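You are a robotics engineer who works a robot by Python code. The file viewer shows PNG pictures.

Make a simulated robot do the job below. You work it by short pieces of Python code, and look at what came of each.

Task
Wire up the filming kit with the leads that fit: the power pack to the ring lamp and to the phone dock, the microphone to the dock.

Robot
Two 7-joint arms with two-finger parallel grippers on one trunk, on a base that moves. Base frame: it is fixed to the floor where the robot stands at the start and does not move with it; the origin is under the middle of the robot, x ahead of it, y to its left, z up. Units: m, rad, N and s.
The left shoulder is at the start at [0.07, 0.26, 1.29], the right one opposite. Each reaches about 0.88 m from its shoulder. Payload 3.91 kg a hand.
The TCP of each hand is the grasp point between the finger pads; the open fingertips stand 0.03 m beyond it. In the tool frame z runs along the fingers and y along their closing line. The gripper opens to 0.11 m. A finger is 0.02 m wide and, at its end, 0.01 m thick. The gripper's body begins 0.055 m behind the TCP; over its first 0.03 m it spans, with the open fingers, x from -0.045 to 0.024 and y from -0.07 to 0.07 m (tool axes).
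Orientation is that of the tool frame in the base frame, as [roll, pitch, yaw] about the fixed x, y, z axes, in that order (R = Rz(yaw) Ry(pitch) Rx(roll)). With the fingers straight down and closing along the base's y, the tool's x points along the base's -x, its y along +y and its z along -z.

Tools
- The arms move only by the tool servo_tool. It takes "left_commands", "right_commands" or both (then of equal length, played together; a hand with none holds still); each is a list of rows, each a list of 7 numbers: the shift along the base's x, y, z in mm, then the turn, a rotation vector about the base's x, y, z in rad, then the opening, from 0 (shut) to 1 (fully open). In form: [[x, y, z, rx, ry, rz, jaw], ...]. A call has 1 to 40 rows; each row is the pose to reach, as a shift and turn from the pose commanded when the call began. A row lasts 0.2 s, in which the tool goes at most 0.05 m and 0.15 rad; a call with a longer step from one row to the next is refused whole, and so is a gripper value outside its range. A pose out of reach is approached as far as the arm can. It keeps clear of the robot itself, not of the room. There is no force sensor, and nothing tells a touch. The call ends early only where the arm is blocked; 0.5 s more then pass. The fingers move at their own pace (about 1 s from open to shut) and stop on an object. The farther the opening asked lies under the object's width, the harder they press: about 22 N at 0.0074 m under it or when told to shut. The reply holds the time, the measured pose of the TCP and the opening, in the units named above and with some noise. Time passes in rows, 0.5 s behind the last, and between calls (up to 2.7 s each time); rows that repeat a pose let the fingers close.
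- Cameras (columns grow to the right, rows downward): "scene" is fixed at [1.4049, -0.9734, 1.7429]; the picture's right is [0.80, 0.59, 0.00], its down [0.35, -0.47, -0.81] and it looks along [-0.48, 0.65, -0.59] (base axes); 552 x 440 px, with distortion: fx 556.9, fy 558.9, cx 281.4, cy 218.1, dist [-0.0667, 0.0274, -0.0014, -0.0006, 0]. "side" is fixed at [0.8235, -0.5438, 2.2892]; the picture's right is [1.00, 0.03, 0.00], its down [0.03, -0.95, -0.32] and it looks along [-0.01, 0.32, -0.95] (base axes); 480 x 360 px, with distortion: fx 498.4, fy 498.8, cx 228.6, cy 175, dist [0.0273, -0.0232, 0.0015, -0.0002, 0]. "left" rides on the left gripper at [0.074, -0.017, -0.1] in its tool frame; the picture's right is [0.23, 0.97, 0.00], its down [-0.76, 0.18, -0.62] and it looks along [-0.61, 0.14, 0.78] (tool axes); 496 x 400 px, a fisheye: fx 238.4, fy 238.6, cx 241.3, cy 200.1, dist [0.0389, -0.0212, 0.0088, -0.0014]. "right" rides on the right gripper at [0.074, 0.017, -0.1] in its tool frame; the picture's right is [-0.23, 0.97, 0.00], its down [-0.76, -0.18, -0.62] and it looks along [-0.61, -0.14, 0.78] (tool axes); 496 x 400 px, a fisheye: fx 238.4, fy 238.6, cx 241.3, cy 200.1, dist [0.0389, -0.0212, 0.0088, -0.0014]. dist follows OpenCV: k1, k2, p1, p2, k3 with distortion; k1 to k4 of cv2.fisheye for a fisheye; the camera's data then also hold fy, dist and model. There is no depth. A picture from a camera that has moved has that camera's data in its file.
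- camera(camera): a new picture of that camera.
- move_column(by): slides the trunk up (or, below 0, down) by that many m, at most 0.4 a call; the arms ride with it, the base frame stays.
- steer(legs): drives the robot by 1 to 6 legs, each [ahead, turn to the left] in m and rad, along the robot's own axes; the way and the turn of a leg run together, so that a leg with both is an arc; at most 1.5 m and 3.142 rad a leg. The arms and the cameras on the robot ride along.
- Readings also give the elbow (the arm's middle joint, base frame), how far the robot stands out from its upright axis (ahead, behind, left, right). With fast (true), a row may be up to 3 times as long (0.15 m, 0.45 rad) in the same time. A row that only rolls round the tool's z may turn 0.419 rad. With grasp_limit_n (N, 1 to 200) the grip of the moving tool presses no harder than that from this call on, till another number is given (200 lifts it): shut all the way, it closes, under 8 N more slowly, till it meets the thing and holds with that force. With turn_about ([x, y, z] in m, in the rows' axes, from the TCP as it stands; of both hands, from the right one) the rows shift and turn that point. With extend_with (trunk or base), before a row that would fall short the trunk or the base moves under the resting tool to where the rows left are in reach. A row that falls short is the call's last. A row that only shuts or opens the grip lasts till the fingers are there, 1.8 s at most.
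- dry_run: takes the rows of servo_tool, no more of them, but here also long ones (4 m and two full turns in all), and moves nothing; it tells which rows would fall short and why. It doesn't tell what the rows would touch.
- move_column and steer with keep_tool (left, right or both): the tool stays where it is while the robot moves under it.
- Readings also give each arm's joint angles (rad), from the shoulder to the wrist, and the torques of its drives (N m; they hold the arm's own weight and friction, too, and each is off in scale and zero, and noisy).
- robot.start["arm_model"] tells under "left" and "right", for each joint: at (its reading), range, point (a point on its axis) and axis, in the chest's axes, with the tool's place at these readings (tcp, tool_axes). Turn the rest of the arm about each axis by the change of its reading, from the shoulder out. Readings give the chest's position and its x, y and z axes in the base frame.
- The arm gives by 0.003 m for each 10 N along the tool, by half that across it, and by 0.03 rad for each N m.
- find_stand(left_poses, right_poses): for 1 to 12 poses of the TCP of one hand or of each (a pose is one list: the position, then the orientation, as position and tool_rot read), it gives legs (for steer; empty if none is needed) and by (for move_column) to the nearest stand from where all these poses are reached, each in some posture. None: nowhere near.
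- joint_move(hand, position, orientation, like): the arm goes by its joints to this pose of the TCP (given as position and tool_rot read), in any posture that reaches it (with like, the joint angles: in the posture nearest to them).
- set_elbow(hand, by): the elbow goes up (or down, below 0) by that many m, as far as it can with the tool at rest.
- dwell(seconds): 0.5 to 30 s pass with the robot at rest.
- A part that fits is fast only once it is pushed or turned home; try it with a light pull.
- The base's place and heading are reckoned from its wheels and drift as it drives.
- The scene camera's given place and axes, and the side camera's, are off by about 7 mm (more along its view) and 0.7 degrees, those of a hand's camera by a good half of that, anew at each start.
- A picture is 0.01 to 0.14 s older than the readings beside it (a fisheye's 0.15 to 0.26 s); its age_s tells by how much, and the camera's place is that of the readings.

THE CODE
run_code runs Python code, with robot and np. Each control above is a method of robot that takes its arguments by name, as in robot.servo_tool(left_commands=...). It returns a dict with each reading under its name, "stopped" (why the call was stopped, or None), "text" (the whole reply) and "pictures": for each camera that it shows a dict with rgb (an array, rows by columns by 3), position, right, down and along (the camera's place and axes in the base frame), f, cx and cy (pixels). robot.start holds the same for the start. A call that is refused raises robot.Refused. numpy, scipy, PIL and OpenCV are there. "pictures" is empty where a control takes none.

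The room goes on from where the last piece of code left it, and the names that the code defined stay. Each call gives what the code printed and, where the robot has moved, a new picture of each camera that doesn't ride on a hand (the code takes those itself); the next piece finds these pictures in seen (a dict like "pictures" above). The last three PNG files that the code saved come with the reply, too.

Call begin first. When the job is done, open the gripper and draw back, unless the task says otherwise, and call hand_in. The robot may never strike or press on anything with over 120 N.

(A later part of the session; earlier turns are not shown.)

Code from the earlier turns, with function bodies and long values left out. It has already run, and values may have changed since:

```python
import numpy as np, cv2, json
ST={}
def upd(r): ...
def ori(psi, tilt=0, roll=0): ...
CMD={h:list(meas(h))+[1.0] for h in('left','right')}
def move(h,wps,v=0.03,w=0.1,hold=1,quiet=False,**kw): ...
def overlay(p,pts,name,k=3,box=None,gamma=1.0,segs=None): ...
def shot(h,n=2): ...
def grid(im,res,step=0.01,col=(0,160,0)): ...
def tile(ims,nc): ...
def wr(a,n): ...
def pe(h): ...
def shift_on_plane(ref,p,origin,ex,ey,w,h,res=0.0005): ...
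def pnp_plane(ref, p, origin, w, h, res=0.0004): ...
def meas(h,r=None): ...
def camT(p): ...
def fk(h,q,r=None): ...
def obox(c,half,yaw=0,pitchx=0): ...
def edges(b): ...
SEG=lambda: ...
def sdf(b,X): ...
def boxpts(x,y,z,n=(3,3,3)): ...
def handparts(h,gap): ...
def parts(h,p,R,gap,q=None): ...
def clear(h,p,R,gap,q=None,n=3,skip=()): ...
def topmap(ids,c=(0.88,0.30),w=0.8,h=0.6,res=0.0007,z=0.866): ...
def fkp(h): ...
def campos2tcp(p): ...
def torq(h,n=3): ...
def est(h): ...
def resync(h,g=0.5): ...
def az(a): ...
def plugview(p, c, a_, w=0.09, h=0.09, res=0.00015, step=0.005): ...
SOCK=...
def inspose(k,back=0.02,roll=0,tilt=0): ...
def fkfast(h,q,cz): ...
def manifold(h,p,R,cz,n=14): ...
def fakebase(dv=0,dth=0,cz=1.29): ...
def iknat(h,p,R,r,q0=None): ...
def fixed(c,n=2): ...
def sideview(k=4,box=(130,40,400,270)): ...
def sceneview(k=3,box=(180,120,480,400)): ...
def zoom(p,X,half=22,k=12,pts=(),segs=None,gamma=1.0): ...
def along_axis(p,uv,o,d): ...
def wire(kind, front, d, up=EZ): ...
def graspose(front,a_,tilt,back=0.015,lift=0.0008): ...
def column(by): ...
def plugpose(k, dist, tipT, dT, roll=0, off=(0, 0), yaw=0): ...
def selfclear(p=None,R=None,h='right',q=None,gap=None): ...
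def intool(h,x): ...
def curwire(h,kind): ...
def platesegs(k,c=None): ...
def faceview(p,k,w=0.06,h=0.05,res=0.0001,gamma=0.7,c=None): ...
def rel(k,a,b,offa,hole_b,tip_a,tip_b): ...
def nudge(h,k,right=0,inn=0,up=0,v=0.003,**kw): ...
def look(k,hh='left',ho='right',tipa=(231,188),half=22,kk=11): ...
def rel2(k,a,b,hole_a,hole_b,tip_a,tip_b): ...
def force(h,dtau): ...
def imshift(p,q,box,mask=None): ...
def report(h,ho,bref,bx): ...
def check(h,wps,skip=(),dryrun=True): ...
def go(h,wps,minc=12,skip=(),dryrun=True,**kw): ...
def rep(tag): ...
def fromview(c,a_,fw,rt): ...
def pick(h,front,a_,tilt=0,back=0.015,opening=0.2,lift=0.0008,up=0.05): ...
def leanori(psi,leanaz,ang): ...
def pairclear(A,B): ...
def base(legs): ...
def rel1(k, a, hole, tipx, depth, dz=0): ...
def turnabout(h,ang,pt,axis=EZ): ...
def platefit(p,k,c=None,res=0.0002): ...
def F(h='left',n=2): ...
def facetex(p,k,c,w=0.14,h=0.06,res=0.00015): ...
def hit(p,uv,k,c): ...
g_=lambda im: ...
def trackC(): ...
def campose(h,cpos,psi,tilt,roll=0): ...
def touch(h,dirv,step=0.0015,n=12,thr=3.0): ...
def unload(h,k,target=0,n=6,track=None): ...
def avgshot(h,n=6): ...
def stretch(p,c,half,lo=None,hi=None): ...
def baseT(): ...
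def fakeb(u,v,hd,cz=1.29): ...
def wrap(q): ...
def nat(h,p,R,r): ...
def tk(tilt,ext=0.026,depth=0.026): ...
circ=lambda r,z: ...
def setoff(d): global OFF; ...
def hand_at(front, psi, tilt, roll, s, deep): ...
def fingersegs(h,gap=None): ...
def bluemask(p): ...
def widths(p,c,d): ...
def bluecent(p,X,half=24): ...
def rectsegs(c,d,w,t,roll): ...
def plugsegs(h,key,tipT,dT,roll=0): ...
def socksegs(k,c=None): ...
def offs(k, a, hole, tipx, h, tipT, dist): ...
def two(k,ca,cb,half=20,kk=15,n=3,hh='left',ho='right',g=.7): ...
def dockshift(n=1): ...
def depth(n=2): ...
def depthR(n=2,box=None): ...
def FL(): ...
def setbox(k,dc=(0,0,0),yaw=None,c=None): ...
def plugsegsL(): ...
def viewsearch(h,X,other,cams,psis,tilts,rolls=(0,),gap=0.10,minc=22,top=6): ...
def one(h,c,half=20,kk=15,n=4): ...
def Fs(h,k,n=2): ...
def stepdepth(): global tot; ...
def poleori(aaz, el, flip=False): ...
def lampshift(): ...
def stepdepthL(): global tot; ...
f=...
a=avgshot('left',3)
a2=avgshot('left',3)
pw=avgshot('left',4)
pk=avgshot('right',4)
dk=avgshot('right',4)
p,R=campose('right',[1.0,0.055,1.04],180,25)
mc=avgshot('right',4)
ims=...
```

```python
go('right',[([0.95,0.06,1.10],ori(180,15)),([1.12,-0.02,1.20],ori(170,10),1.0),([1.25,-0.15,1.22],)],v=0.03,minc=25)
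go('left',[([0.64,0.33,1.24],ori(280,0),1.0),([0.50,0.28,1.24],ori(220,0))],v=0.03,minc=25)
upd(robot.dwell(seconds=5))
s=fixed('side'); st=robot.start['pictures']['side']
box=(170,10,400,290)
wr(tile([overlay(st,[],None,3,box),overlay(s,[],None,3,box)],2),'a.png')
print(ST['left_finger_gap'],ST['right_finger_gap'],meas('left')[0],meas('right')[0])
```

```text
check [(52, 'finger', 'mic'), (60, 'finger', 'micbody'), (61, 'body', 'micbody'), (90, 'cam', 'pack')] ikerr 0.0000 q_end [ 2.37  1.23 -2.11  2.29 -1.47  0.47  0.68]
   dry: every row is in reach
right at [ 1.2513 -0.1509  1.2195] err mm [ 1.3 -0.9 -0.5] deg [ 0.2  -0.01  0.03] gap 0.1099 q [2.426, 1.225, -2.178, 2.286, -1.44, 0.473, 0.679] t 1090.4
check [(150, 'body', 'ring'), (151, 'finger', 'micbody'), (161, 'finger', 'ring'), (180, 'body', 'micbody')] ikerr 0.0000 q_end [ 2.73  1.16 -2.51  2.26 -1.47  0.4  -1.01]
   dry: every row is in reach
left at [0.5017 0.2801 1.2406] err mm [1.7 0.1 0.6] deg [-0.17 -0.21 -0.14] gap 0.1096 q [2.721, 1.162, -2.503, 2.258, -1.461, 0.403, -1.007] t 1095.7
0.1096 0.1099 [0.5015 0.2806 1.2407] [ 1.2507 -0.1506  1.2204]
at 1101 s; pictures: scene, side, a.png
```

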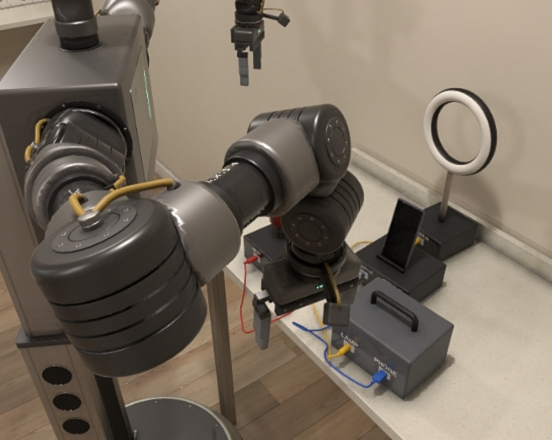

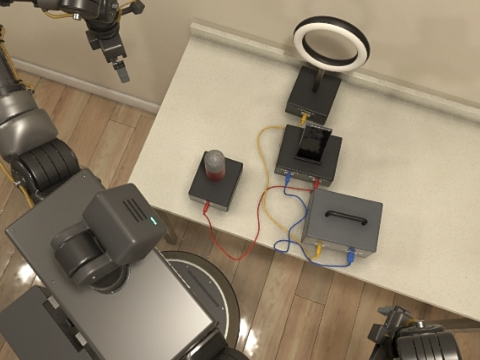

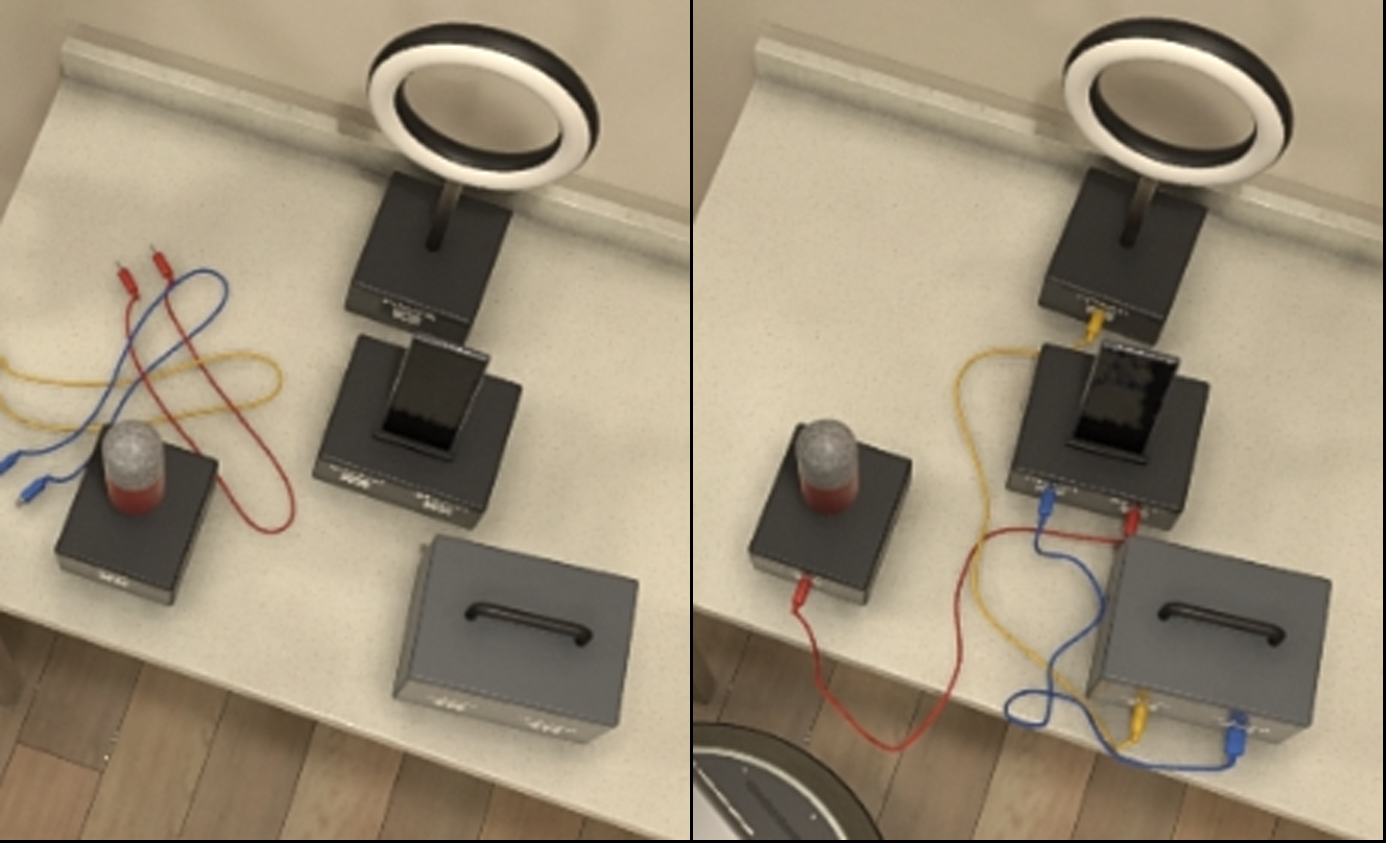

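Request:
hand_in()

```text
Handed in.
```

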